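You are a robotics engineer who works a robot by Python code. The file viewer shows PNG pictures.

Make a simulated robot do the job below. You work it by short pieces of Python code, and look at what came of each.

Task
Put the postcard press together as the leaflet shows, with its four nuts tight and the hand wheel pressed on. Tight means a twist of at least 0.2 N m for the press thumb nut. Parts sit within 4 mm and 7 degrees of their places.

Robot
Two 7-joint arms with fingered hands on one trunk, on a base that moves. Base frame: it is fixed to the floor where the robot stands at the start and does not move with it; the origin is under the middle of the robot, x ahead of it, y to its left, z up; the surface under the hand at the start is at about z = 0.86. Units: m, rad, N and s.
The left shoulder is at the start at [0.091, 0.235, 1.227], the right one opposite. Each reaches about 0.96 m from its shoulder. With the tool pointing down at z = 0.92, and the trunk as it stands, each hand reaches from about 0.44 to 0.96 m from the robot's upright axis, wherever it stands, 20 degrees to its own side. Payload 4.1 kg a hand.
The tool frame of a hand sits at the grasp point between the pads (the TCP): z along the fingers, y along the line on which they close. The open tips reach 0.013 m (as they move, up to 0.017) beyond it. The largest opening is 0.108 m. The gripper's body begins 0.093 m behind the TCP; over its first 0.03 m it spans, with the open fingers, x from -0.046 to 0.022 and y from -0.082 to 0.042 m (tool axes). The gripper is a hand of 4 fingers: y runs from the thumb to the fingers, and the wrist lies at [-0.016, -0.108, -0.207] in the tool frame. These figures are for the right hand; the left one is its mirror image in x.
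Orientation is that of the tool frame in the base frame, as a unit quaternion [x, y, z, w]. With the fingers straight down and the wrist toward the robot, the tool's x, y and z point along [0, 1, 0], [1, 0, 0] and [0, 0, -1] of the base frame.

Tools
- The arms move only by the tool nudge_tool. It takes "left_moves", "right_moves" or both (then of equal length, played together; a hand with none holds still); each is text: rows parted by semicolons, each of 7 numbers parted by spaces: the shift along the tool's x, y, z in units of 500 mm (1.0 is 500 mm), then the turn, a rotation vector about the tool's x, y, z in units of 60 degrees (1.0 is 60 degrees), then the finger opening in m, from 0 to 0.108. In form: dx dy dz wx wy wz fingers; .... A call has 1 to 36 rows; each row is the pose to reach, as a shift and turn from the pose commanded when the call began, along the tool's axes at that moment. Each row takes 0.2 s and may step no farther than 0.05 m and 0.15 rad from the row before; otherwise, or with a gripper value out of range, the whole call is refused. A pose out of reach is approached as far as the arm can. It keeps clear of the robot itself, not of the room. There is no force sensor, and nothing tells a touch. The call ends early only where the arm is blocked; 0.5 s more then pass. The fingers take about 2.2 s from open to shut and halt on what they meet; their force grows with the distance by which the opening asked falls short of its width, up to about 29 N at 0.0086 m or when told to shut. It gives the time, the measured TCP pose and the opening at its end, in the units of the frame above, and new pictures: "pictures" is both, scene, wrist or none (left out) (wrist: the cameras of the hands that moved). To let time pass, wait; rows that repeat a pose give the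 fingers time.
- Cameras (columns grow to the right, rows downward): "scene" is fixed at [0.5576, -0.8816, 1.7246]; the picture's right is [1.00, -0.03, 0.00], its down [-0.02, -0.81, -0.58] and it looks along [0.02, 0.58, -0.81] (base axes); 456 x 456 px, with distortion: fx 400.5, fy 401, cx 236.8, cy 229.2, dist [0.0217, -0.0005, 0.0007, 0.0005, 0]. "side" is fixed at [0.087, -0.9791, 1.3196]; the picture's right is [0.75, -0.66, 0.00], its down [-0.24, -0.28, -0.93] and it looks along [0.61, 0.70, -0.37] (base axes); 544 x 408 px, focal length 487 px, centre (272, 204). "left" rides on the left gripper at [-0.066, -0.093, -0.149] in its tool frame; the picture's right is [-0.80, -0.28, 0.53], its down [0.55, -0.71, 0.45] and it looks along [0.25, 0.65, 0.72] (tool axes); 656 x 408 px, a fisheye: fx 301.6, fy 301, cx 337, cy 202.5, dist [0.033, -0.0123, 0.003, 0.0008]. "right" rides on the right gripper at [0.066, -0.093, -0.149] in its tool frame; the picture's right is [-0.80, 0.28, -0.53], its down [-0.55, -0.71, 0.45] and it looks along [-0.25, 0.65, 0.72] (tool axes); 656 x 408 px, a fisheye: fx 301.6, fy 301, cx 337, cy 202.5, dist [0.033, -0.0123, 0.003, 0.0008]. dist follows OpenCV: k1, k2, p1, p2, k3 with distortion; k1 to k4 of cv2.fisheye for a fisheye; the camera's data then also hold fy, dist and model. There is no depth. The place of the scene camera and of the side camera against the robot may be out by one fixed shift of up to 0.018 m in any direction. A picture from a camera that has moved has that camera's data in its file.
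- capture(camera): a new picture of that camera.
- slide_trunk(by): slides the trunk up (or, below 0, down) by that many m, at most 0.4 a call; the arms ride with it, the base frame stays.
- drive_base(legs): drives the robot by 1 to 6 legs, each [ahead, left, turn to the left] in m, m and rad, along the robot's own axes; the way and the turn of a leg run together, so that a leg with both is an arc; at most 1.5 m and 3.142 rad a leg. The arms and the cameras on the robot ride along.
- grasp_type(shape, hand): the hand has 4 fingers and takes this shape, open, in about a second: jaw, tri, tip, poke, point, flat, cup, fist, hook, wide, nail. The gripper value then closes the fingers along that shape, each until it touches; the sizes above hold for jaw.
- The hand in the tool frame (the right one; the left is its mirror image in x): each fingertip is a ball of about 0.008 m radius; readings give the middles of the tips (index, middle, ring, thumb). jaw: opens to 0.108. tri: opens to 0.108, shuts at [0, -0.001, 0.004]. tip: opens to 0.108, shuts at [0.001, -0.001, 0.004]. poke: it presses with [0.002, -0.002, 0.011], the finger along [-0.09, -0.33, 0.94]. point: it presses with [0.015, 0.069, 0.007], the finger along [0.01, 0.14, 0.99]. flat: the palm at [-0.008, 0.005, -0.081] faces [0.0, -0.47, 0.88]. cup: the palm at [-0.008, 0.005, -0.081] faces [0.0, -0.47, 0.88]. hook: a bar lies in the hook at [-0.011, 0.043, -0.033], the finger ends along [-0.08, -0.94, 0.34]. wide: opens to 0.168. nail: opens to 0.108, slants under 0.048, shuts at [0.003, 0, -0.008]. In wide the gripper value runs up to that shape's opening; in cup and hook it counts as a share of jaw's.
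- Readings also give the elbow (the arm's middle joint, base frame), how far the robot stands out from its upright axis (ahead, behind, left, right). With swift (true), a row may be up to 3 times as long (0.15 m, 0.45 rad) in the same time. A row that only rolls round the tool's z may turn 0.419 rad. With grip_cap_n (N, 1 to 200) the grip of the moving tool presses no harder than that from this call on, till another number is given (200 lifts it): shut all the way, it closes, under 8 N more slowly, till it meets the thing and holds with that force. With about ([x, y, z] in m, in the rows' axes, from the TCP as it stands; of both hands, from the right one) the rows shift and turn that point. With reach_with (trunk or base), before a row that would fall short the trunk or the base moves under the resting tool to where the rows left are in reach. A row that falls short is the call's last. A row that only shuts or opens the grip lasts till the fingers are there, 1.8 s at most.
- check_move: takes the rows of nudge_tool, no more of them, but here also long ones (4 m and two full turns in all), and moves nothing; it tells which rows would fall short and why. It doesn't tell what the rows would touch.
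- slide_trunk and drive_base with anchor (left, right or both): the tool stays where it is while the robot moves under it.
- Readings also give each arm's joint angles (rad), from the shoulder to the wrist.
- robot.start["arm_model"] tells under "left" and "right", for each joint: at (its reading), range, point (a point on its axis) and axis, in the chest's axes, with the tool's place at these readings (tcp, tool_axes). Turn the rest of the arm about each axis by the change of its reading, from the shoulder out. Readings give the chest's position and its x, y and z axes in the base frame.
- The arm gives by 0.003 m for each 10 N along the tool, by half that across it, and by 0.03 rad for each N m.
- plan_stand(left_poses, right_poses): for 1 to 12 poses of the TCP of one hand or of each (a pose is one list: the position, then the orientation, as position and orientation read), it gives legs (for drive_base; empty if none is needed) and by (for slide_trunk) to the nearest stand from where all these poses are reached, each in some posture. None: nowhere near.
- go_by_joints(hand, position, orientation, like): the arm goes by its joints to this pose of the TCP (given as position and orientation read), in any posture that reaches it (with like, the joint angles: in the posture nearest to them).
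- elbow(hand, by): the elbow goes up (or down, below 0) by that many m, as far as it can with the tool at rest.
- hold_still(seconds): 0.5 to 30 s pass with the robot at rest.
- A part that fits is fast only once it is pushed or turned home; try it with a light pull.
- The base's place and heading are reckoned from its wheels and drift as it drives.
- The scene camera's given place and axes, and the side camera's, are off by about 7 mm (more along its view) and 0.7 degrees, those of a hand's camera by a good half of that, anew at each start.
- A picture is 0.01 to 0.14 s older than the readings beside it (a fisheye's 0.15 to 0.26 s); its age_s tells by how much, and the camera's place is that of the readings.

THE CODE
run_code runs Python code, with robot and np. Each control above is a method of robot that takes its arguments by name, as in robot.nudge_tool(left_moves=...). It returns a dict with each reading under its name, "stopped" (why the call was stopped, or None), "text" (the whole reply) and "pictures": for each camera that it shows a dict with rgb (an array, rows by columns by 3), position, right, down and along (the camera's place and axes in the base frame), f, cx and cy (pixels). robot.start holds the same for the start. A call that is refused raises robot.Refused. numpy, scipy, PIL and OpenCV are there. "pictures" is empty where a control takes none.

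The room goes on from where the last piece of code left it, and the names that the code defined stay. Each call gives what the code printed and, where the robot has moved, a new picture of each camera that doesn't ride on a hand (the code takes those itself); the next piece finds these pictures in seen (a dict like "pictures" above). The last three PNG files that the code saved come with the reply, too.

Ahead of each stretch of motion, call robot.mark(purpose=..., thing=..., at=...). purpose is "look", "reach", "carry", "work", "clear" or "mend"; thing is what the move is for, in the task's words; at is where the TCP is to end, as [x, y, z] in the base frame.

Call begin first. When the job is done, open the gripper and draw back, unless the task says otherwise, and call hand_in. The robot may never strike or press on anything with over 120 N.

Request:
begin()

```text
The code runs in /workdir/runs/start0.
clock: 0.0
left_position: [0.5906, 0.1049, 1.1447]
left_orientation: [0.707, 0.707, -0.001, 0.0]
left_width: 0.1075
left_shape: jaw
left_fingertips: [[-0.0086, 0.0604, 0.0036], [0.0104, 0.0625, 0.0045], [0.0279, 0.0622, 0.0], [0.0073, -0.0612, 0.002]]
left_joint angles: [1.274, 0.84, -0.81, 2.25, 1.044, -1.881, 1.435]
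left_elbow: [0.421, 0.4281, 1.204]
right_position: [0.4662, -0.4169, 1.099]
right_orientation: [0.707, 0.707, 0.0, -0.001]
right_width: 0.1078
right_shape: jaw
right_fingertips: [[0.0087, 0.0607, 0.0043], [-0.0103, 0.0623, 0.0048], [-0.0274, 0.0616, -0.0005], [-0.0064, -0.0612, 0.0016]]
right_joint angles: [0.03, 2.555, -0.548, 2.424, 0.674, -0.14, 1.705]
right_elbow: [0.0889, -0.4629, 1.5212]
trunk travel left (down, up): [-0.719, 0.221]
robot x, y, heading: [0.0, -0.0008, -0.002]
stands out: [0.672, 0.289, 0.503, 0.545]
chest position: [0.0052, -0.0007, 1.2116]
chest axes: [[1.0, 0.0, -0.0032], [0.0, 1.0, 0.0008], [0.0032, -0.0008, 1.0]]
at 0 s; pictures: scene, side
```

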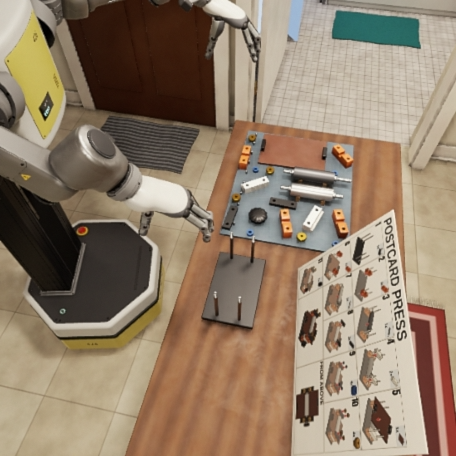

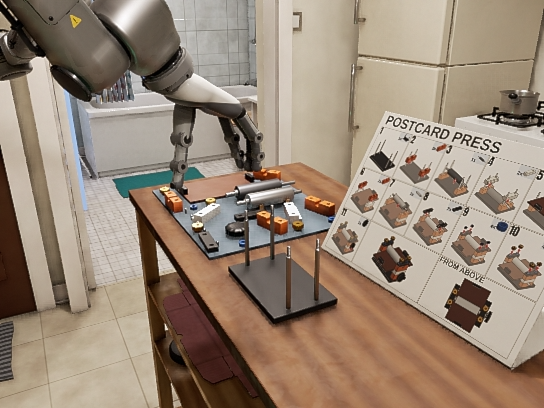

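```python
from PIL import Image
import cv2, os
print(os.getcwd())
print(robot.start.keys())
P={}
for c in ['scene','side','left','right']:
    r=robot.capture(camera=c)
    p=r['pictures'][c]; P[c]=p
    print(c,{k:v for k,v in p.items() if k!='rgb'})
def sv(name,rgb,box=None,s=1):
    im=Image.fromarray(rgb)
    if box: im=im.crop(box)
    if s!=1: im=im.resize((int(im.width*s),int(im.height*s)),Image.BICUBIC)
    im.save(name)
sv('a.png',P['left']['rgb'],s=2)
sv('b.png',P['right']['rgb'],s=2)
sv('c.png',P['side']['rgb'],(320,100,544,370),s=5)
print(robot.start['arm_model'])
```

```text
/workdir/runs/start0
dict_keys(['stopped', 'text', 'clock', 'left_position', 'left_orientation', 'left_width', 'left_shape', 'left_fingertips', 'left_joint angles', 'left_elbow', 'right_position', 'right_orientation', 'right_width', 'right_shape', 'right_fingertips', 'right_joint angles', 'right_elbow', 'trunk travel left (down, up)', 'robot x, y, heading', 'stands out', 'chest position', 'chest axes', 'pictures', 'arm_model'])
scene {'position': array([ 0.5576, -0.8816,  1.7246]), 'right': array([ 0.9996, -0.0274,  0.    ]), 'down': array([-0.0222, -0.8124, -0.5826]), 'along': array([ 0.0159,  0.5824, -0.8127]), 'f': 400.5, 'cx': 236.8, 'cy': 229.2, 'fy': 401.0, 'dist': array([ 0.0217, -0.0005,  0.0007,  0.0005,  0.    ]), 'model': 'radial', 'age_s': 0.035}
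side {'position': array([ 0.087 , -0.9791,  1.3196]), 'right': array([ 0.7542, -0.6567,  0.    ]), 'down': array([-0.2426, -0.2787, -0.9292]), 'along': array([ 0.6102,  0.7008, -0.3695]), 'f': 486.8, 'cx': 272.0, 'cy': 204.0, 'age_s': 0.024}
left {'position': array([0.4978, 0.0414, 1.2945]), 'right': array([-0.2831, -0.7974, -0.5329]), 'down': array([-0.706 ,  0.5493, -0.447 ]), 'along': array([ 0.6491,  0.2497, -0.7186]), 'f': 301.6, 'cx': 337.0, 'cy': 202.5, 'fy': 301.0, 'dist': array([ 0.033 , -0.0123,  0.003 ,  0.0008]), 'model': 'fisheye', 'age_s': 0.222}
right {'position': array([ 0.3748, -0.3523,  1.2478]), 'right': array([ 0.2825, -0.7988,  0.5312]), 'down': array([-0.7069, -0.5476, -0.4476]), 'along': array([ 0.6484, -0.249 , -0.7194]), 'f': 301.6, 'cx': 337.0, 'cy': 202.5, 'fy': 301.0, 'dist': array([ 0.033 , -0.0123,  0.003 ,  0.0008]), 'model': 'fisheye', 'age_s': 0.243}
{'left': {'at': [1.27461, 0.83933, -0.80983, 2.24973, 1.04318, -1.88181, 1.43484], 'range': [[-1.15192, 2.96706], [-0.40143, 2.56563], [-2.56563, 2.56563], [0.03491, 2.51327], [-2.86234, 2.86234], [-2.00713, 2.00713], [-3.00197, 3.00197]], 'point': [[0.0661, 0.1666, 0.0004], [0.0869, 0.2357, 0.0151], [0.1812, 0.3005, 0.0053], [0.4187, 0.428, -0.0067], [0.4411, 0.3273, 0.0321], [0.4739, 0.1244, 0.1436], [0.5072, 0.1244, 0.0998]], 'axis': [[0.0009, -0.9556, -0.2947], [0.289, -0.2819, 0.9149], [-0.821, -0.5646, 0.0854], [0.1304, -0.3309, -0.9346], [0.0829, 0.943, -0.3223], [-0.788, -0.1359, -0.6005], [-0.6062, 0.0006, 0.7953]], 'slides': [False, False, False, False, False, False, False], 'tcp': [0.5832, 0.1081, -0.0628], 'tool_axes': [[0.0, 1.0, -0.0007], [1.0, 0.0, 0.0055], [0.0055, -0.0007, -1.0]]}, 'right': {'at': [0.03019, 2.55551, -0.54716, 2.42479, 0.67317, -0.1391, 1.70484], 'range': [[-1.15192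, 2.96706], [-0.40143, 2.56563], [-2.56563, 2.56563], [0.03491, 2.51327], [-2.86234, 2.86234], [-2.00713, 2.00713], [-3.00197, 3.00197]], 'point': [[0.0661, -0.1647, 0.0006], [0.0668, -0.2383, 0.0007], [0.0643, -0.3017, 0.0964], [0.0858, -0.4633, 0.3115], [0.1678, -0.4704, 0.2382], [0.3506, -0.431, 0.098], [0.384, -0.431, 0.0543]], 'axis': [[-0.001, -0.9551, 0.2963], [-0.9994, -0.0089, -0.032], [-0.0218, -0.5525, 0.8332], [0.4985, 0.7164, 0.4881], [0.5857, 0.1367, -0.7989], [0.7882, 0.1336, 0.6007], [0.6062, -0.0007, -0.7953]], 'slides': [False, False, False, False, False, False, False], 'tcp': [0.46, -0.415, -0.1083], 'tool_axes': [[0.0003, 1.0, -0.0006], [1.0, -0.0003, 0.0055], [0.0055, -0.0006, -1.0]]}}
at 0 s; pictures: a.png, b.png, c.png
```

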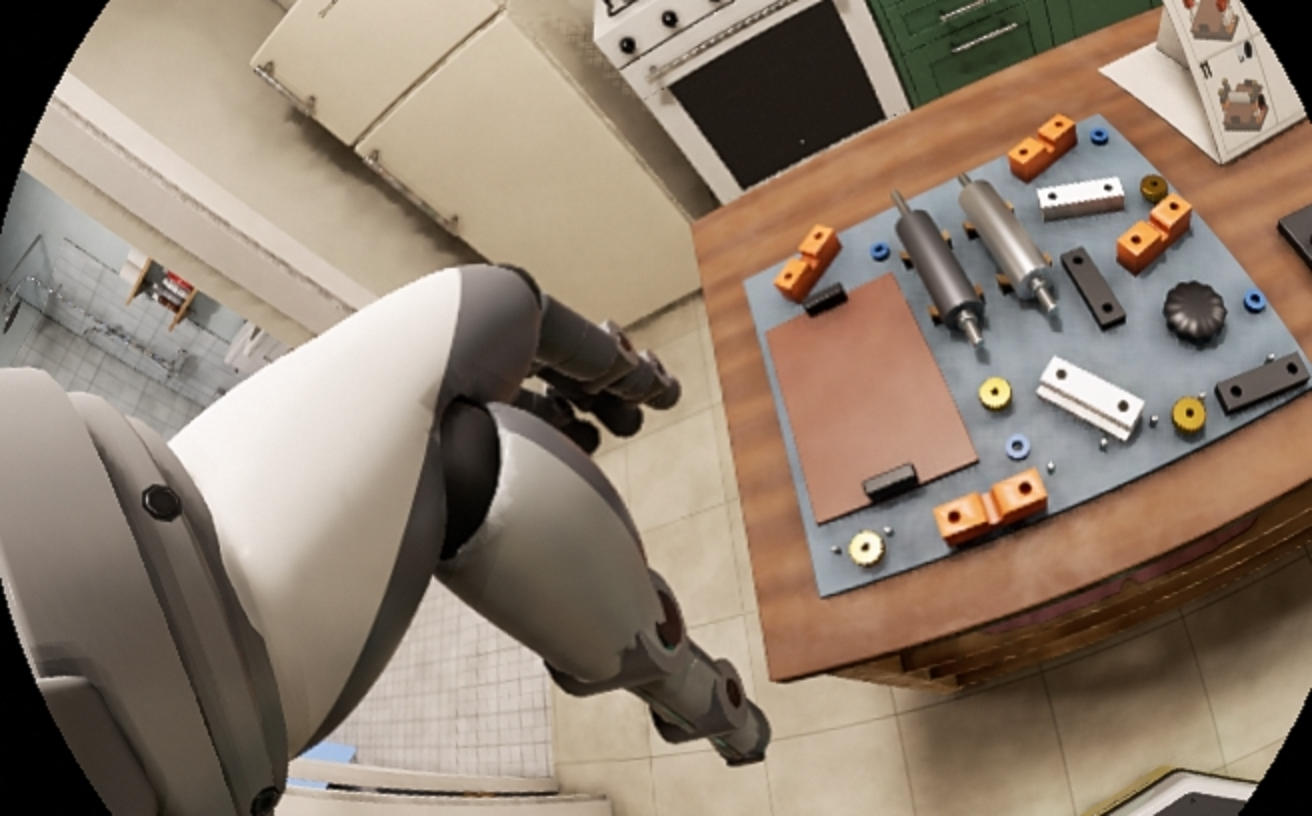

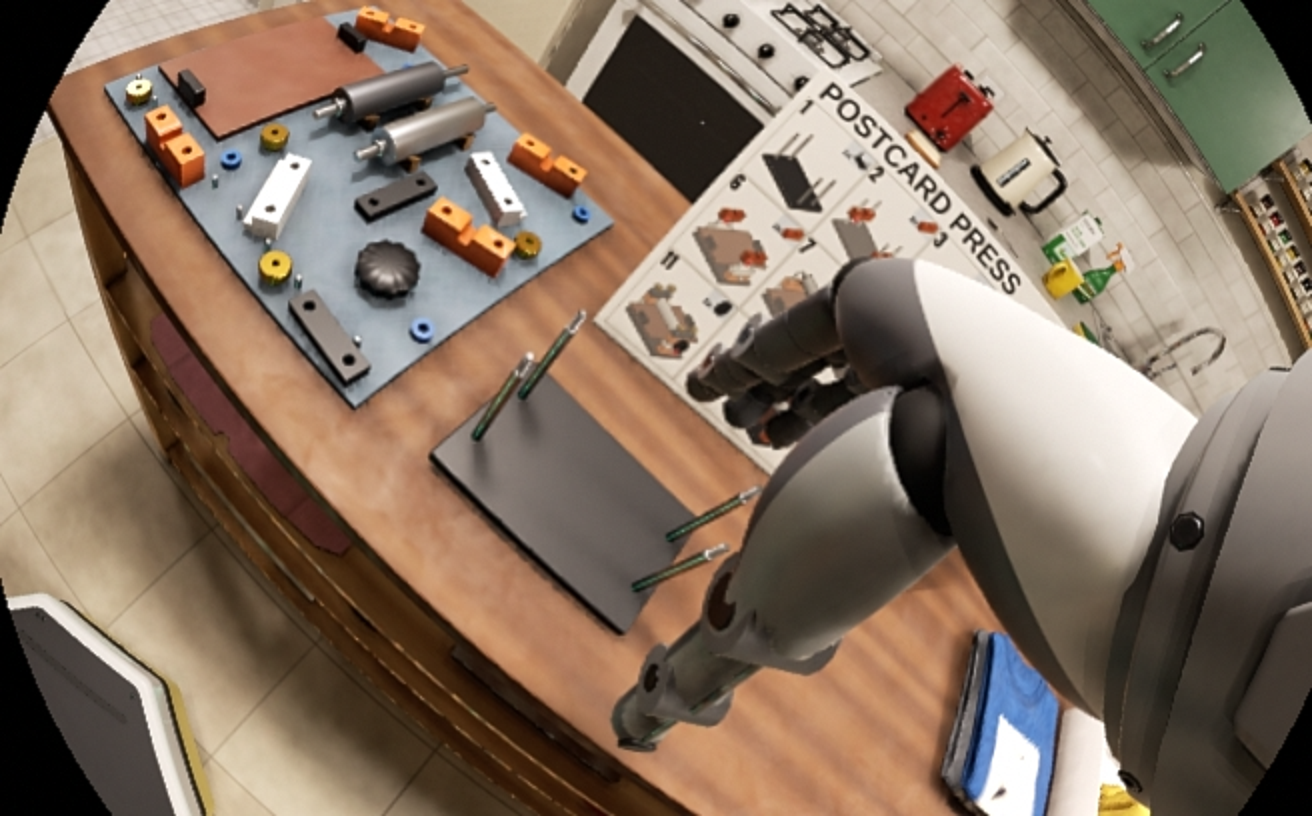

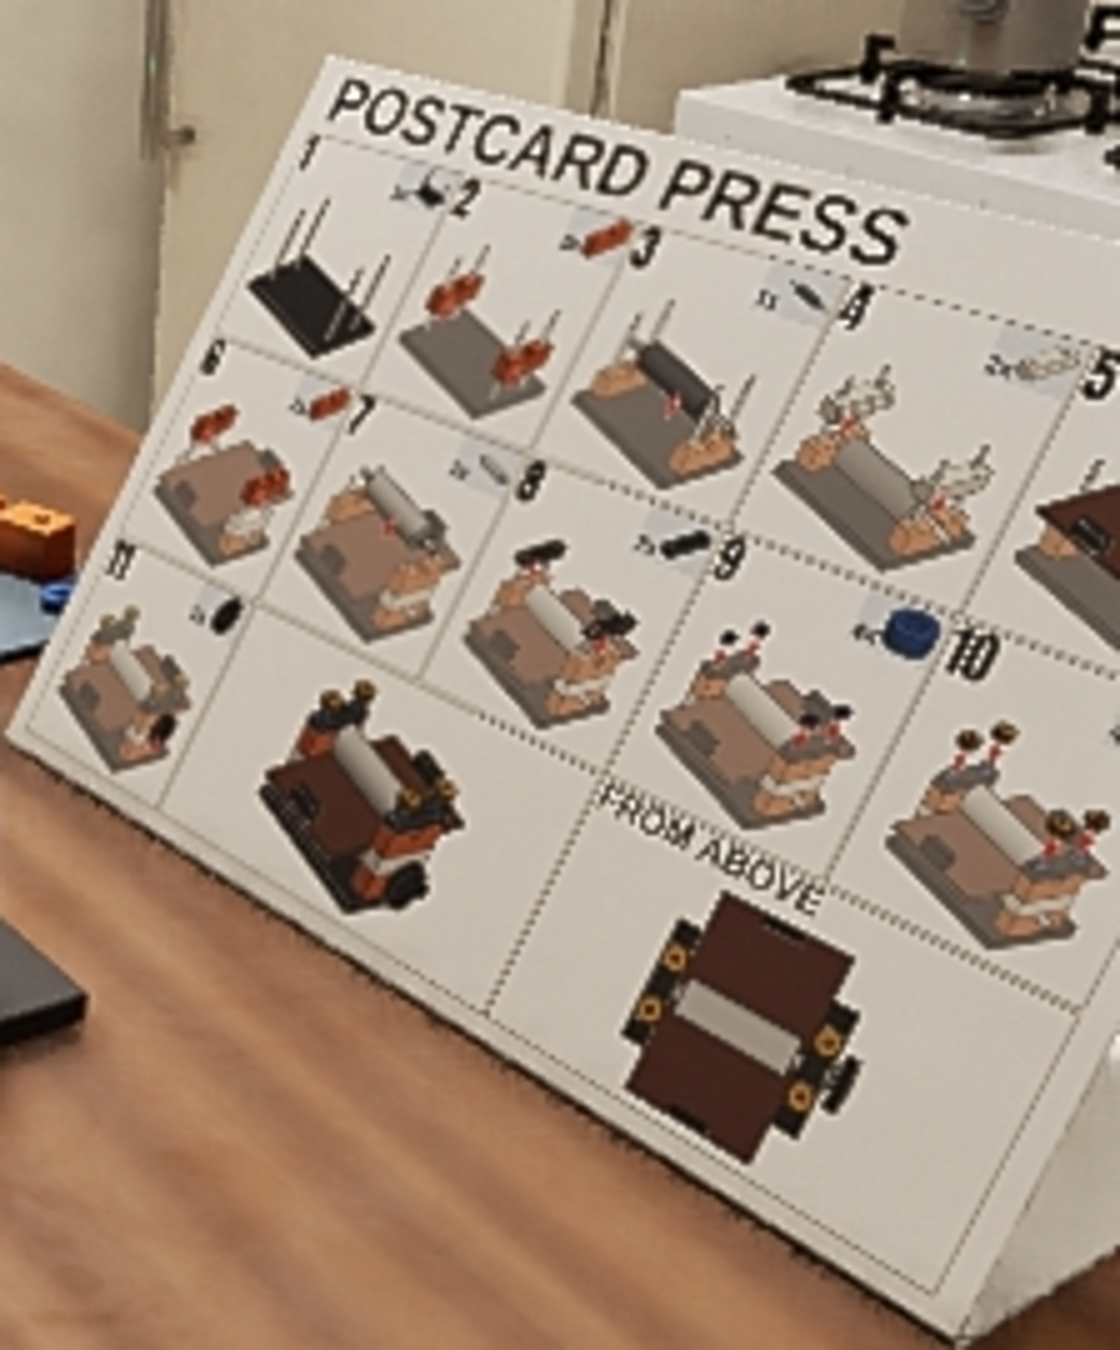

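```python
def rect(rgb,src,W,H):
    M=cv2.getPerspectiveTransform(np.float32(src),np.float32([[0,0],[W,0],[W,H],[0,H]]))
    return cv2.warpPerspective(rgb,M,(W,H),flags=cv2.INTER_LANCZOS4)
im=Image.fromarray(P['scene']['rgb']).crop((285,200,435,456)).resize((900,1536),Image.LANCZOS).rotate(90,expand=True)
im.save('a.png')
sv('b.png',P['scene']['rgb'],(195,120,365,335),s=6)
sv('c.png',P['side']['rgb'],(140,155,345,330),s=6)
```

```text
at 0 s; pictures: a.png, b.png, c.png
```

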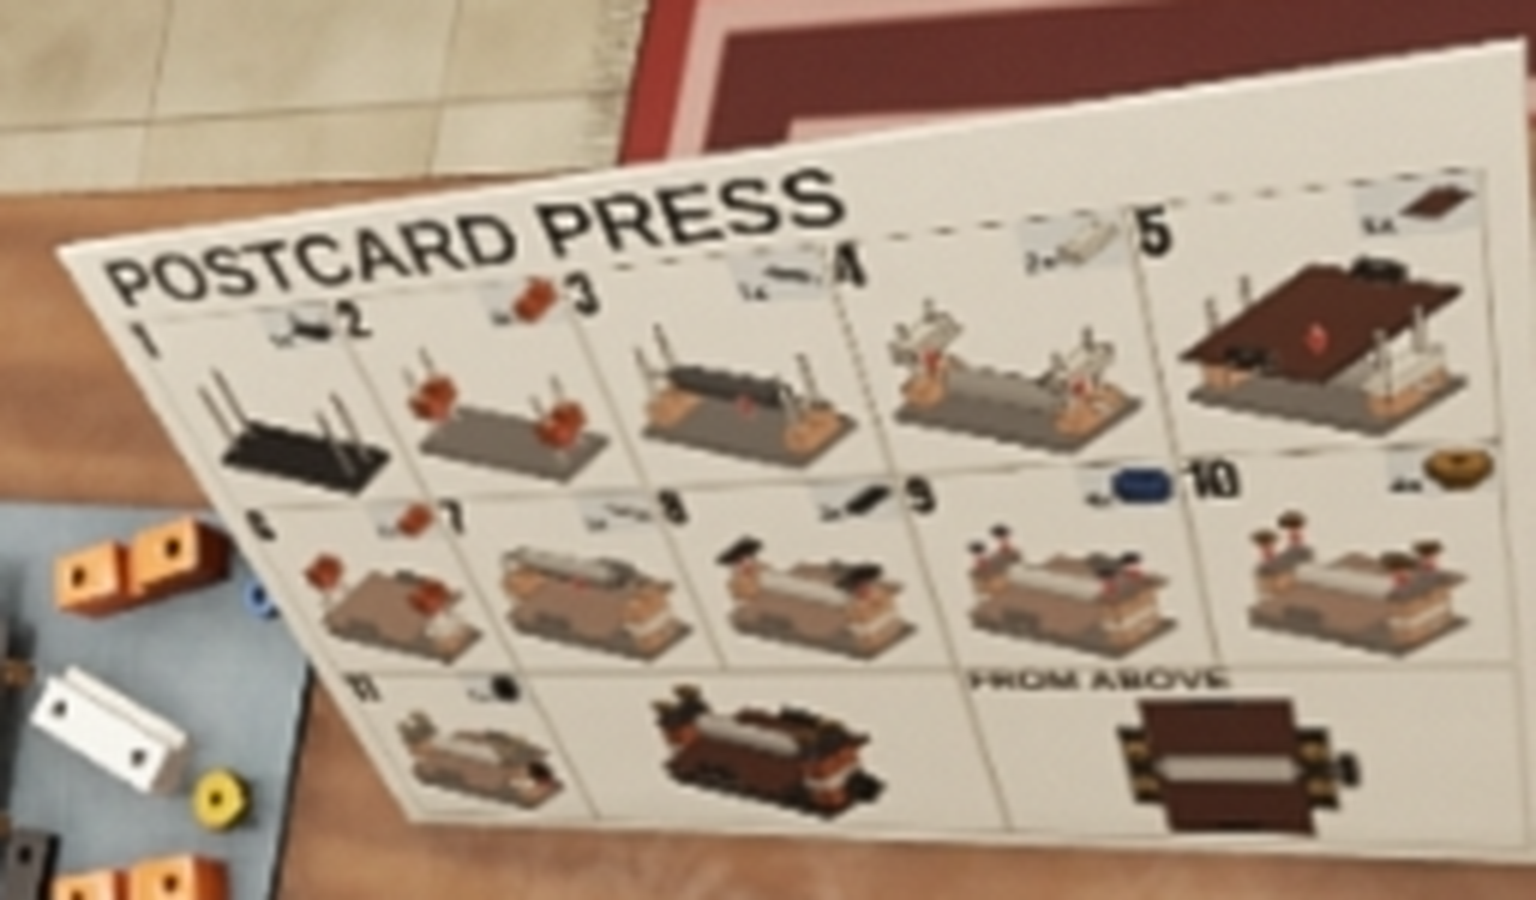

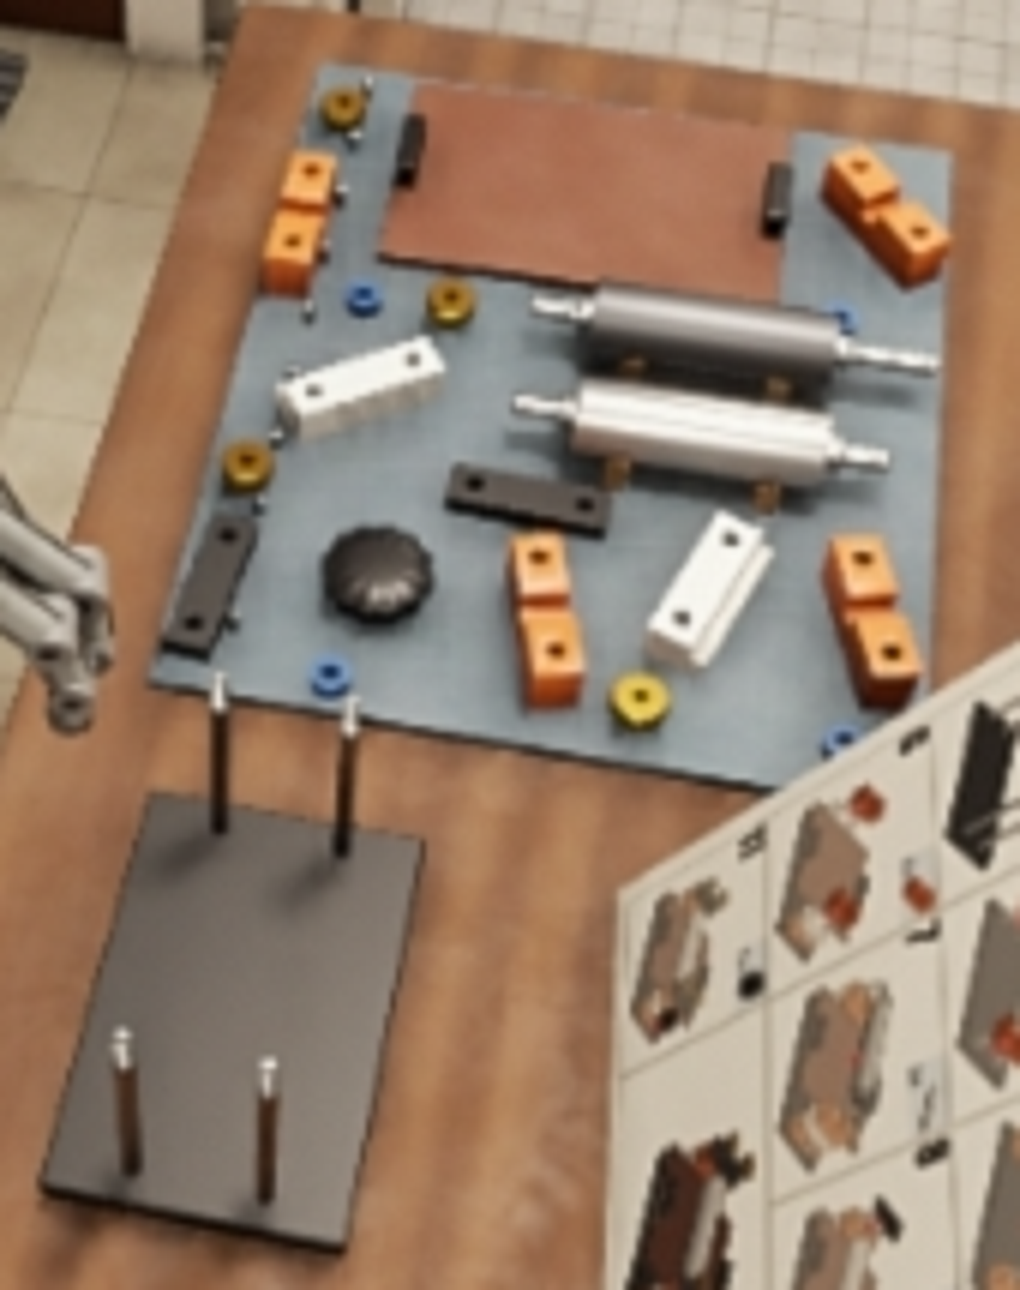

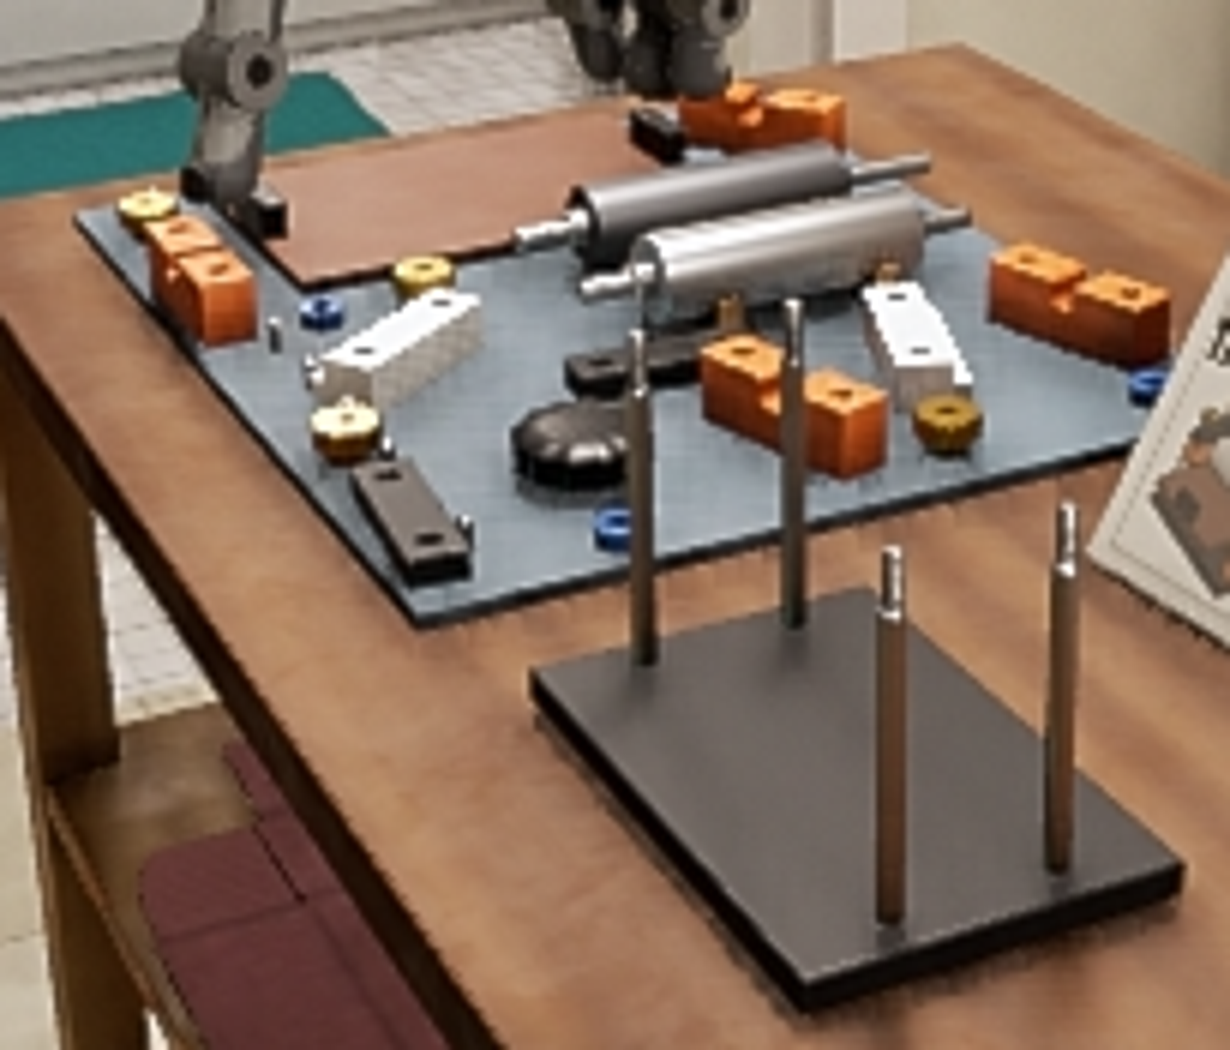

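```python
from scipy.spatial.transform import Rotation as Rot
from scipy.optimize import least_squares
from PIL import ImageDraw
np.set_printoptions(precision=4,suppress=True,linewidth=160)
def camR(p): 
    R=np.array([p['right'],p['down'],p['along']],float).T
    u,_,vt=np.linalg.svd(R); return u@vt
def proj_c(p,Xc):
    Xc=np.atleast_2d(Xc); fx=p['f']; fy=p.get('fy',fx); m=p.get('model')
    if m=='fisheye':
        r=np.hypot(Xc[:,0],Xc[:,1])+1e-12; th=np.arctan2(r,Xc[:,2]); k=p['dist']
        td=th*(1+k[0]*th**2+k[1]*th**4+k[2]*th**6+k[3]*th**8)
        x=Xc[:,0]/r*td; y=Xc[:,1]/r*td
    else:
        x=Xc[:,0]/Xc[:,2]; y=Xc[:,1]/Xc[:,2]
        if m=='radial':
            k1,k2,p1,p2,k3=p['dist']; r2=x*x+y*y; d=1+k1*r2+k2*r2**2+k3*r2**3
            x,y=x*d+2*p1*x*y+p2*(r2+2*x*x), y*d+p1*(r2+2*y*y)+2*p2*x*y
    return np.stack([fx*x+p['cx'],fy*y+p['cy']],1)
def proj(p,X):
    return proj_c(p,(np.atleast_2d(X)-p['position'])@camR(p))
def ray_c(p,uv):
    uv=np.atleast_2d(np.array(uv,float)); fx=p['f']; fy=p.get('fy',fx); m=p.get('model')
    x=(uv[:,0]-p['cx'])/fx; y=(uv[:,1]-p['cy'])/fy
    if m=='fisheye':
        td=np.hypot(x,y)+1e-12; th=td.copy(); k=p['dist']
        for i in range(20): th=td/(1+k[0]*th**2+k[1]*th**4+k[2]*th**6+k[3]*th**8)
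        return np.stack([x/td*np.sin(th),y/td*np.sin(th),np.cos(th)],1)
    if m=='radial':
        k1,k2,p1,p2,k3=p['dist']; x0,y0=x.copy(),y.copy()
        for i in range(20):
            r2=x*x+y*y; d=1+k1*r2+k2*r2**2+k3*r2**3
            x,y=(x0-2*p1*x*y-p2*(r2+2*x*x))/d,(y0-p1*(r2+2*y*y)-2*p2*x*y)/d
    v=np.stack([x,y,np.ones_like(x)],1); return v/np.linalg.norm(v,axis=1,keepdims=True)
def ray(p,uv): return ray_c(p,uv)@camR(p).T
def onz(p,uv,z):
    d=ray(p,uv); t=(z-p['position'][2])/d[:,2]; return p['position']+d*t[:,None]
def tri(obs):
    A=np.zeros((3,3)); b=np.zeros(3)
    for p,uv in obs:
        d=ray(p,uv)[0]; M=np.eye(3)-np.outer(d,d); A+=M; b+=M@p['position']
    X=np.linalg.solve(A,b)
    return X,[np.round(proj(p,X)[0]-np.array(uv),2) for p,uv in obs]
def zoom(p,box,s,name,pts=None,lines=None,grid=10,gamma=1.0):
    rgb=p['rgb'] if isinstance(p,dict) else p
    if gamma!=1: rgb=(255*(rgb/255.)**gamma).astype(np.uint8)
    im=Image.fromarray(rgb).crop(box); im=im.resize((int(im.width*s),int(im.height*s)),Image.BICUBIC)
    d=ImageDraw.Draw(im)
    f=lambda u,v:((u-box[0]+.5)*s,(v-box[1]+.5)*s)
    if grid:
        for u in range((box[0]//grid+1)*grid,box[2],grid):
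            x,_=f(u,0); d.line([(x,0),(x,8)],fill=(255,255,0)); d.text((x+2,8),str(u),fill=(255,255,0))
        for v in range((box[1]//grid+1)*grid,box[3],grid):
            _,y=f(0,v); d.line([(0,y),(8,y)],fill=(255,255,0)); d.text((10,y-5),str(v),fill=(255,255,0))
    if lines is not None:
        for L in lines: d.line([f(*q) for q in L],fill=(0,255,0),width=1)
    if pts is not None:
        for u,v in pts:
            x,y=f(u,v); d.line([(x-4,y),(x+4,y)],fill=(255,0,255)); d.line([(x,y-4),(x,y+4)],fill=(255,0,255))
    if name: im.save(name)
    return im
def grab(c,n=4):
    ps=[robot.capture(camera=c)['pictures'][c] for i in range(n)]
    p=dict(ps[-1]); p['rgb']=np.round(np.mean([q['rgb'].astype(float) for q in ps],0)).astype(np.uint8); return p
import time
t=time.time()
a=robot.capture(camera='left')['pictures']['left']; b=robot.capture(camera='left')['pictures']['left']
print(time.time()-t, np.abs(a['rgb'].astype(float)-b['rgb']).mean(), a['position'],b['position'])
zoom(P['left'],(360,40,656,310),5,'a.png')
zoom(P['right'],(40,0,320,215),5,'b.png')
zoom(P['right'],(200,140,400,330),6,'c.png')
```

```text
4.907875061035156 9.47575671528774 [0.4978 0.0414 1.2945] [0.4978 0.0414 1.2945]
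at 0 s; pictures: a.png, b.png, c.png
```

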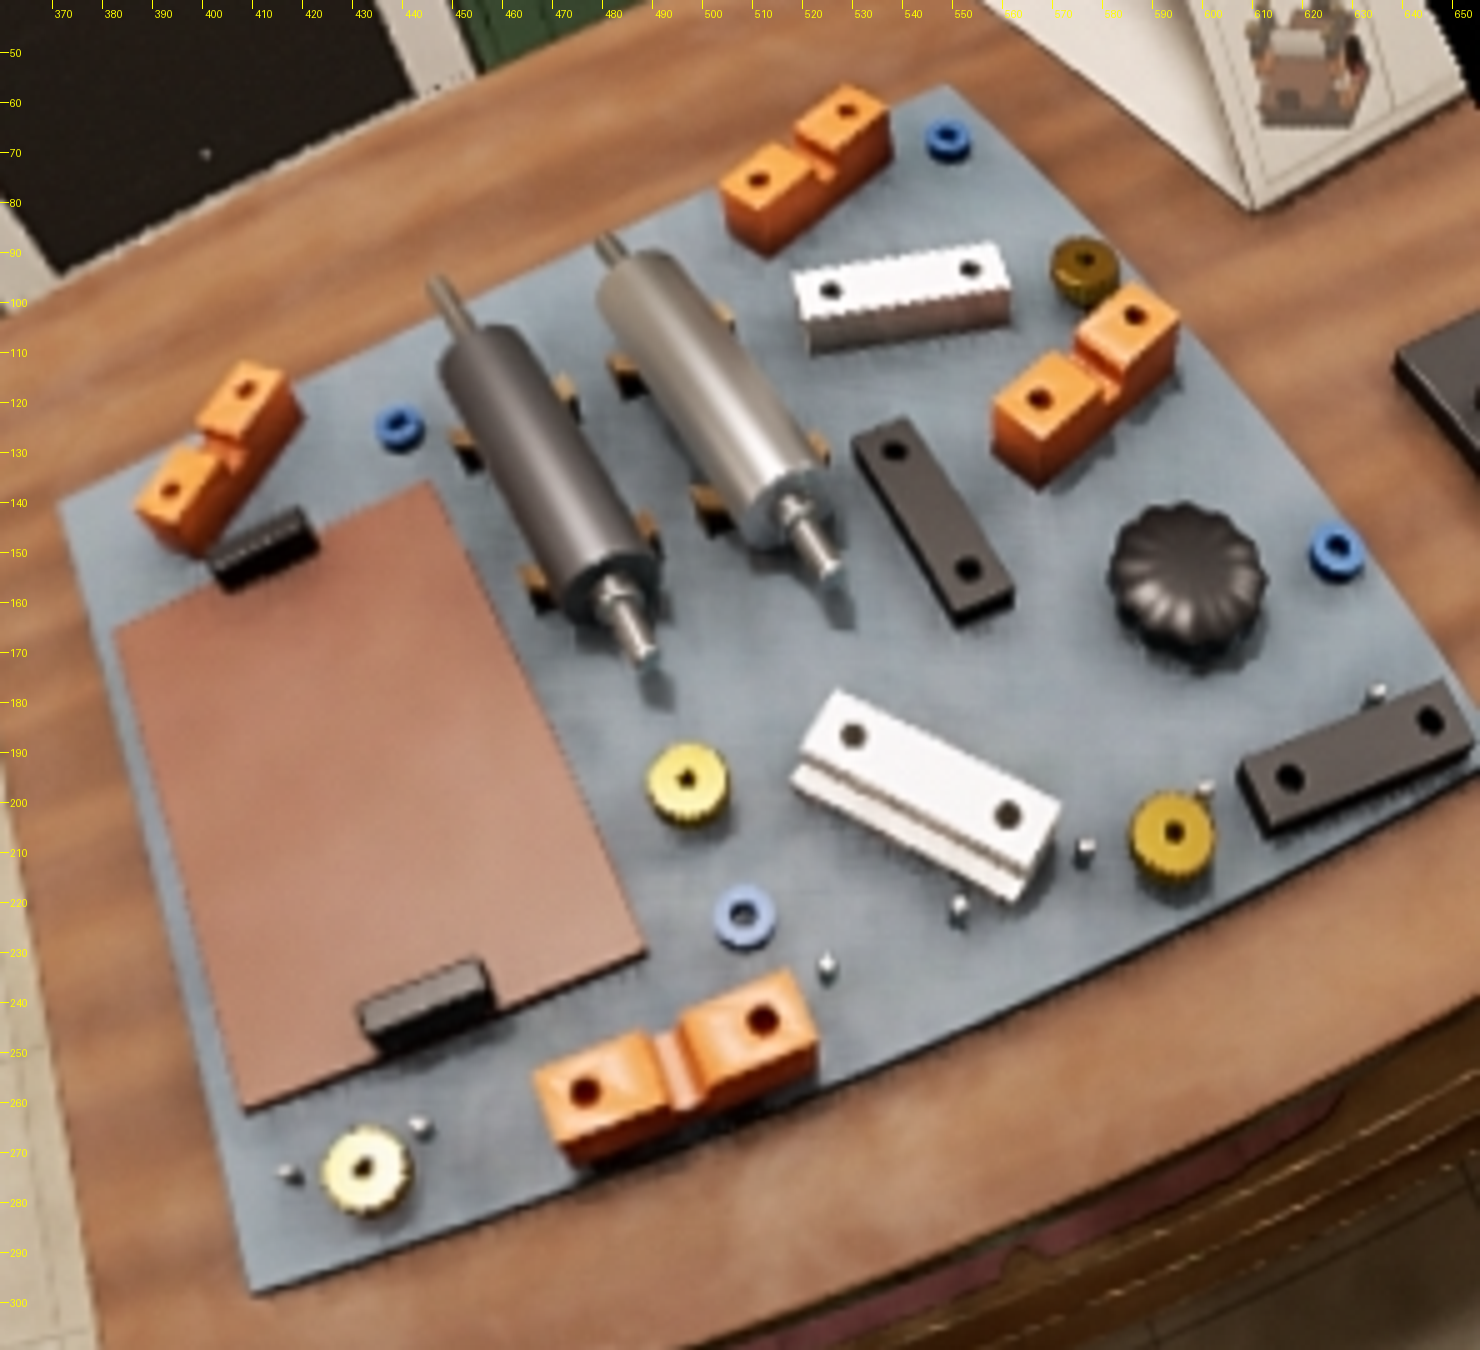

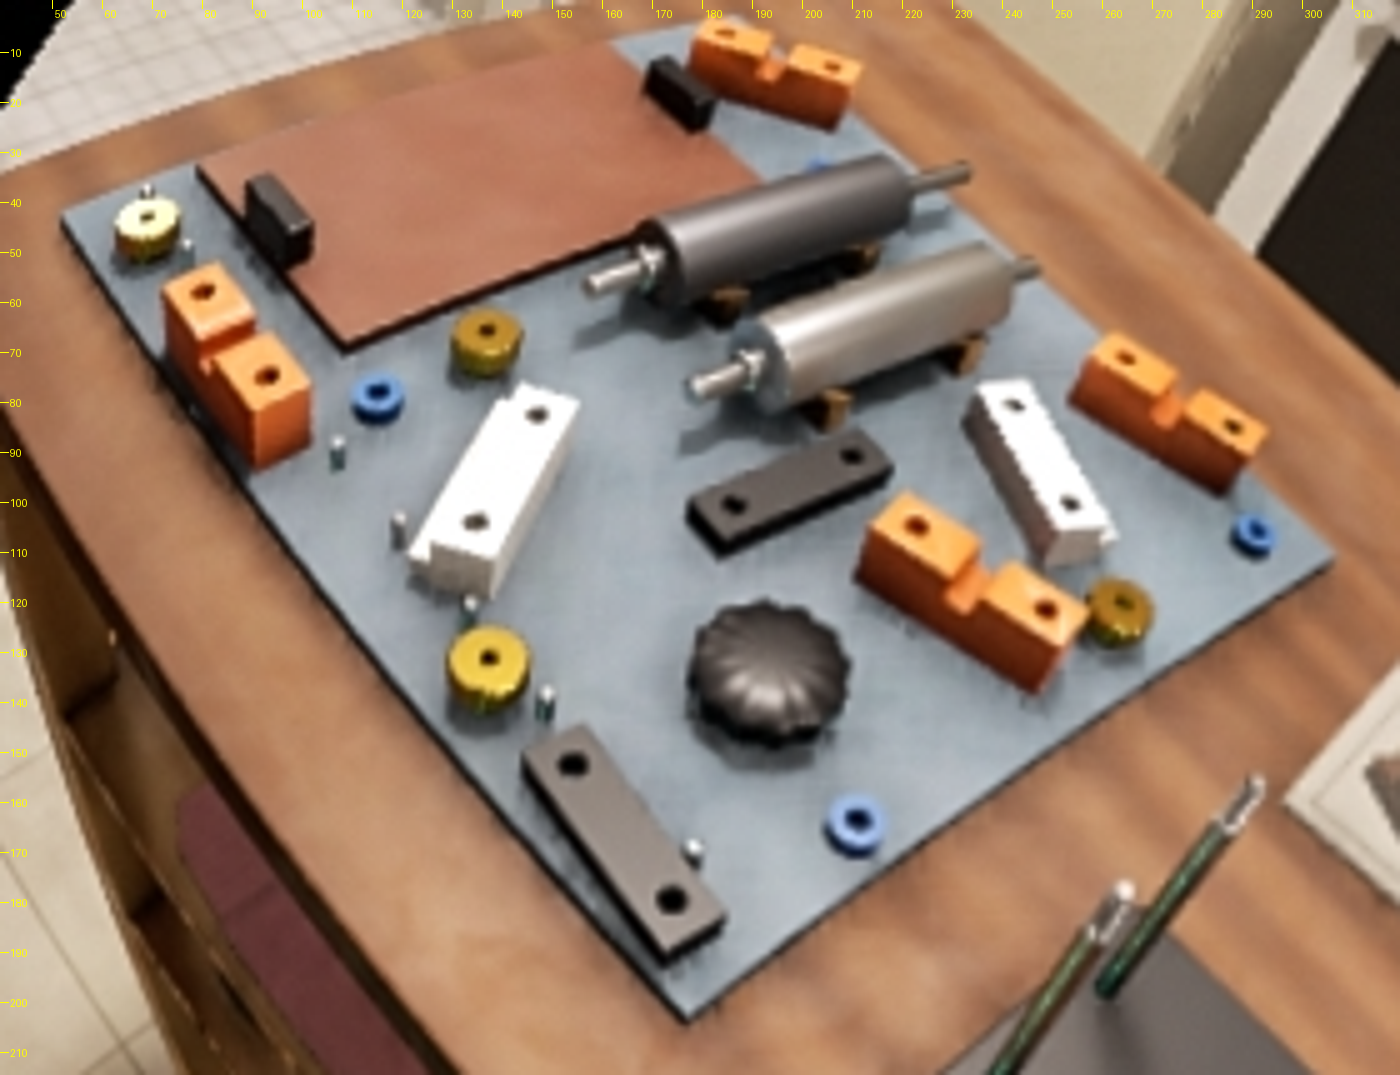

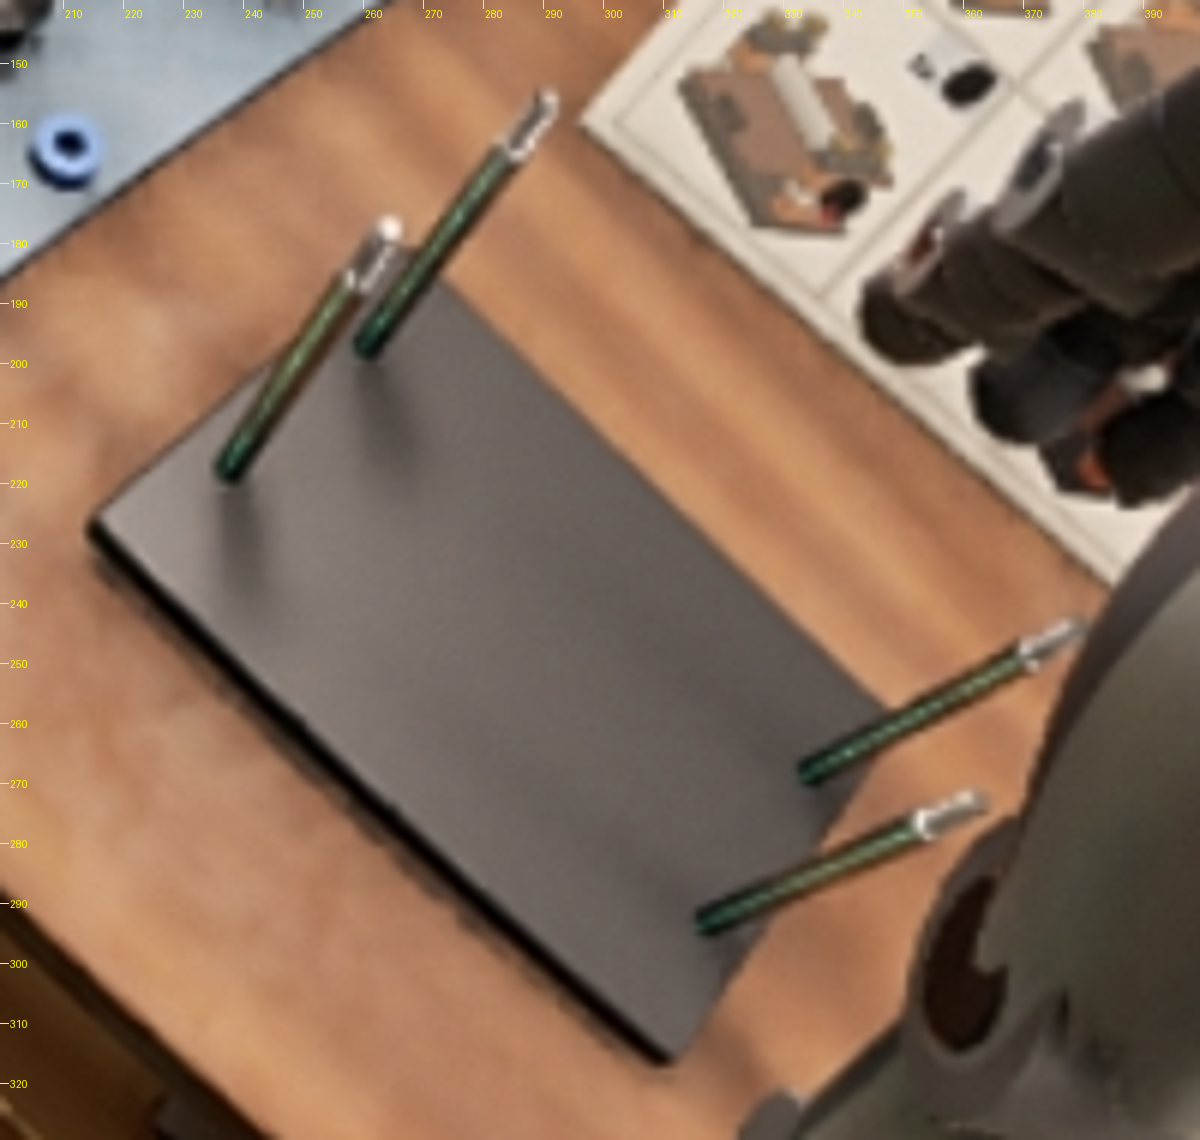

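```python
def Z(box,s): return lambda x,y: np.array([box[0]+x/s-.5,box[1]+y/s-.5])
zl,zr,zs,zd,zr2=Z((360,40),5),Z((40,0),5),Z((195,120),6),Z((140,155),6),Z((200,140),6)
from scipy.ndimage import map_coordinates
def darkc(p,uv,r=2.6):
    g=p['rgb'].astype(float).sum(2); uv=np.array(uv,float)
    for it in range(5):
        a=np.arange(-r,r+.01,.25); X,Y=np.meshgrid(a,a); m=X**2+Y**2<=r*r
        v=map_coordinates(g,[uv[1]+Y[m],uv[0]+X[m]],order=1)
        th=(v.min()+np.percentile(v,80))/2; w=np.clip(th-v,0,None)
        uv=uv+np.array([(w*X[m]).sum(),(w*Y[m]).sum()])/w.sum()
    return uv
L=dict(A1=(170,489),A2=(246,389),B1=(759,180),B2=(847,110),C1=(1039,399),C2=(1135,315),D1=(585,1092),D2=(763,1020),W11=(853,735),W12=(1008,815),W21=(831,290),W22=(970,269),S11=(894,450),S12=(968,569),S21=(1290,777),S22=(1430,720),N1=(363,1167),N2=(687,778),N3=(1175,831),N4=(1086,260),R1=(745,912),R2=(400,423),R3=(948,135),R4=(1338,546))
Rr=dict(A1=(726,34),A2=(832,66),B1=(1127,358),B2=(1234,426),C1=(917,525),C2=(1046,609),D1=(203,291),D2=(267,375),W11=(537,414),W12=(476,522),W21=(1015,405),W22=(1070,503),S11=(852,456),S12=(735,504),S21=(573,764),S22=(672,900),N1=(148,216),N2=(487,330),N3=(489,657),N4=(1123,602),R1=(378,391),R3=(1255,529),R4=(858,819))
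Sc=dict(A1=(858,166),A2=(921,232),B1=(861,557),B2=(891,652),C1=(540,556),C2=(557,650),D1=(312,171),D2=(292,241),W11=(413,359),W12=(314,390),W21=(730,539),W22=(682,617),S11=(584,504),S12=(475,484),S21=(228,535),S22=(193,622),N1=(343,103),N2=(451,296),N3=(247,461),N4=(641,696),R1=(364,296),R4=(330,673))
Sd=dict(B1=(1036,259),B2=(1130,292),C1=(744,351),C2=(843,391),D1=(181,233),D2=(219,267),W11=(444,303),W12=(366,350),W21=(897,296),W22=(921,350),S21=(391,473),S22=(429,539),N3=(346,417),N4=(948,409))
OBS=[]
for c,D,z in [('left',L,zl),('right',Rr,zr),('scene',Sc,zs),('side',Sd,zd)]:
    for k,xy in D.items():
        u0=z(*xy); u=darkc(P[c],u0,3.2 if c in('left','right') else 2.4)
        if np.linalg.norm(u-u0)>0.7: print('far',c,k,u-u0); u=u0
        OBS.append((c,k,u,0.25))
for c,z,D in [('scene',zs,dict(T1=(220,678),T2=(351,702),T3=(122,1032),T4=(268,1062),F1=(219,827),F2=(342,851),F3=(130,1170),F4=(265,1196),K1=(150,794),K2=(425,840),K3=(41,1183),K4=(346,1241),M1=(320,64),M2=(953,151),M3=(152,682))),
  ('side',zd,dict(T1=(638,331),T2=(793,301),T3=(891,549),T4=(1068,504),F1=(645,660),F2=(793,624),F3=(890,920),F4=(1058,868),K1=(531,668),K2=(868,588),K3=(806,982),K4=(1185,863),M1=(76,212),M3=(417,620))),
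  ('right',zr2,dict(T1=(390,228),T2=(547,99),T3=(975,802),T4=(1075,627),F1=(230,470),F2=(368,348),F3=(708,922),F4=(808,772),K1=(92,518),K3=(668,1052))),
  ('right',zr,dict(M1=(62,214),M3=(686,1015),M4=(1334,555))),('left',zl,dict(M1=(252,1292),M2=(58,503),M4=(946,84),K2=(1396,357)))]:
    for k,xy in D.items(): OBS.append((c,k,z(*xy),0.6))
def adj(p,d):
    R=camR(p); q=dict(p); R2=R@Rot.from_rotvec(d[3:6]).as_matrix()
    q['position']=p['position']+R@d[:3]; q['right'],q['down'],q['along']=R2.T; return q
names=sorted({o[1] for o in OBS}); names=[n for n in names if sum(o[1]==n for o in OBS)>1]
X0=np.array([tri([(P[c],u) for c,k,u,s in OBS if k==n])[0] for n in names])
cams=['left','right','scene','side']
def res(x):
    C={c:adj(P[c],x[6*i:6*i+6]) for i,c in enumerate(cams)}; X=dict(zip(names,x[24:].reshape(-1,3))); r=[]
    for c,k,u,s in OBS:
        if k in X: r+=list((proj(C[c],X[k])[0]-u)/s)
    for i,c in enumerate(cams):
        st,sr=(0.0025,0.004) if i<2 else (0.012,0.008)
        r+=list(x[6*i:6*i+3]/st)+list(x[6*i+3:6*i+6]/sr)
    for g in (['A1','A2','B1','B2','C1','C2','D1','D2'],['W11','W12','W21','W22'],['S11','S12','S21','S22'],['N1','N2','N3','N4'],['T1','T2','T3','T4'],['F1','F2','F3','F4','K1','K2','K3','K4'],['M1','M2','M3','M4']):
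        zz=np.array([X[k][2] for k in g]); r+=list((zz-zz.mean())/0.0003)
    for i in '1234': r+=list((X['T'+i]-X['F'+i])[:2]/0.0003)
    return np.array(r)
s=least_squares(res,np.r_[np.zeros(24),X0.ravel()],loss='soft_l1',x_scale=0.001)
print(np.sqrt((s.fun**2).mean())); DC={c:s.x[6*i:6*i+6] for i,c in enumerate(cams)}; print(DC)
X=dict(zip(names,s.x[24:].reshape(-1,3)))
for n in names: print(n,X[n])
for a,b in [('A1','A2'),('B1','B2'),('C1','C2'),('D1','D2'),('W11','W12'),('W21','W22'),('S11','S12'),('S21','S22'),('T1','T2'),('T3','T4'),('T3','T1'),('T4','T2'),('K1','K2'),('K3','K1')]:
    d=X[b]-X[a]; print(a,b,np.linalg.norm(d).round(4),np.degrees(np.arctan2(d[1],d[0])).round(1),(X[a]+X[b])/2)
```

```text
far right A1 [-1.6773  8.6054]
far right A2 [-2.9232  7.4203]
far right R3 [-1.3537  3.9113]
far scene R1 [-0.2283  2.5384]
far side B1 [-2.0699  4.1733]
far side B2 [0.0022 0.748 ]
far side D1 [-1.6105 -3.2243]
0.5537955162277808
{'left': array([ 0.0012, -0.0012,  0.0012,  0.0014,  0.0024,  0.0069]), 'right': array([-0.002 ,  0.0003, -0.0036,  0.0008, -0.0015, -0.0041]), 'scene': array([ 0.0165, -0.0008, -0.0121,  0.0044,  0.0075, -0.0078]), 'side': array([ 0.0146, -0.001 ,  0.0024, -0.0118, -0.007 ,  0.0027])}
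A1 [0.9144 0.0239 0.892 ]
A2 [ 0.936  -0.0231  0.8921]
B1 [ 0.8727 -0.2291  0.8919]
B2 [ 0.8758 -0.2805  0.8921]
C1 [ 0.7276 -0.2253  0.8921]
C2 [ 0.7302 -0.2775  0.892 ]
D1 [0.6355 0.0249 0.8919]
D2 [ 0.6241 -0.0259  0.8921]
F1 [ 0.5827 -0.3517  0.8695]
F2 [ 0.6333 -0.3637  0.8695]
F3 [ 0.5455 -0.5039  0.8695]
F4 [ 0.5968 -0.5159  0.8695]
K1 [ 0.5529 -0.3316  0.8694]
K2 [ 0.6684 -0.3583  0.8693]
K3 [ 0.5117 -0.5083  0.8693]
K4 [ 0.6267 -0.5357  0.8694]
M1 [0.6458 0.1388 0.8634]
M2 [0.9774 0.0645 0.8634]
M3 [ 0.5524 -0.2692  0.8633]
M4 [ 0.8834 -0.3442  0.8634]
N1 [0.6552 0.0896 0.8806]
N2 [ 0.7017 -0.0528  0.8806]
N3 [ 0.5983 -0.1563  0.8807]
N4 [ 0.7661 -0.294   0.8806]
R1 [ 0.66   -0.0427  0.8724]
R3 [ 0.8529 -0.3124  0.874 ]
R4 [ 0.6325 -0.2734  0.8729]
S11 [ 0.7545 -0.1829  0.8761]
S12 [ 0.7042 -0.1692  0.8761]
S21 [ 0.589  -0.1985  0.8762]
S22 [ 0.5724 -0.2481  0.8762]
T1 [ 0.5827 -0.3517  0.9807]
T2 [ 0.6333 -0.3636  0.9806]
T3 [ 0.5455 -0.5038  0.9806]
T4 [ 0.5967 -0.5158  0.9806]
W11 [ 0.6795 -0.0994  0.8854]
W12 [ 0.6312 -0.1189  0.8854]
W21 [ 0.8166 -0.2119  0.8854]
W22 [ 0.7887 -0.2556  0.8852]
A1 A2 0.0517 -65.2 [0.9252 0.0004 0.8921]
B1 B2 0.0514 -86.6 [ 0.8743 -0.2548  0.892 ]
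C1 C2 0.0522 -87.2 [ 0.7289 -0.2514  0.892 ]
D1 D2 0.0521 -102.6 [ 0.6298 -0.0005  0.892 ]
W11 W12 0.0521 -158.0 [ 0.6554 -0.1091  0.8854]
W21 W22 0.0518 -122.7 [ 0.8026 -0.2338  0.8853]
S11 S12 0.0521 164.7 [ 0.7294 -0.176   0.8761]
S21 S22 0.0522 -108.5 [ 0.5807 -0.2233  0.8762]
T1 T2 0.052 -13.3 [ 0.608  -0.3577  0.9807]
T3 T4 0.0526 -13.2 [ 0.5711 -0.5098  0.9806]
T3 T1 0.1566 76.3 [ 0.5641 -0.4278  0.9806]
T4 T2 0.1565 76.5 [ 0.615  -0.4397  0.9806]
K1 K2 0.1186 -13.0 [ 0.6106 -0.345   0.8694]
K3 K1 0.1815 76.9 [ 0.5323 -0.42    0.8694]
at 0 s; pictures: none, as the robot has not moved
```

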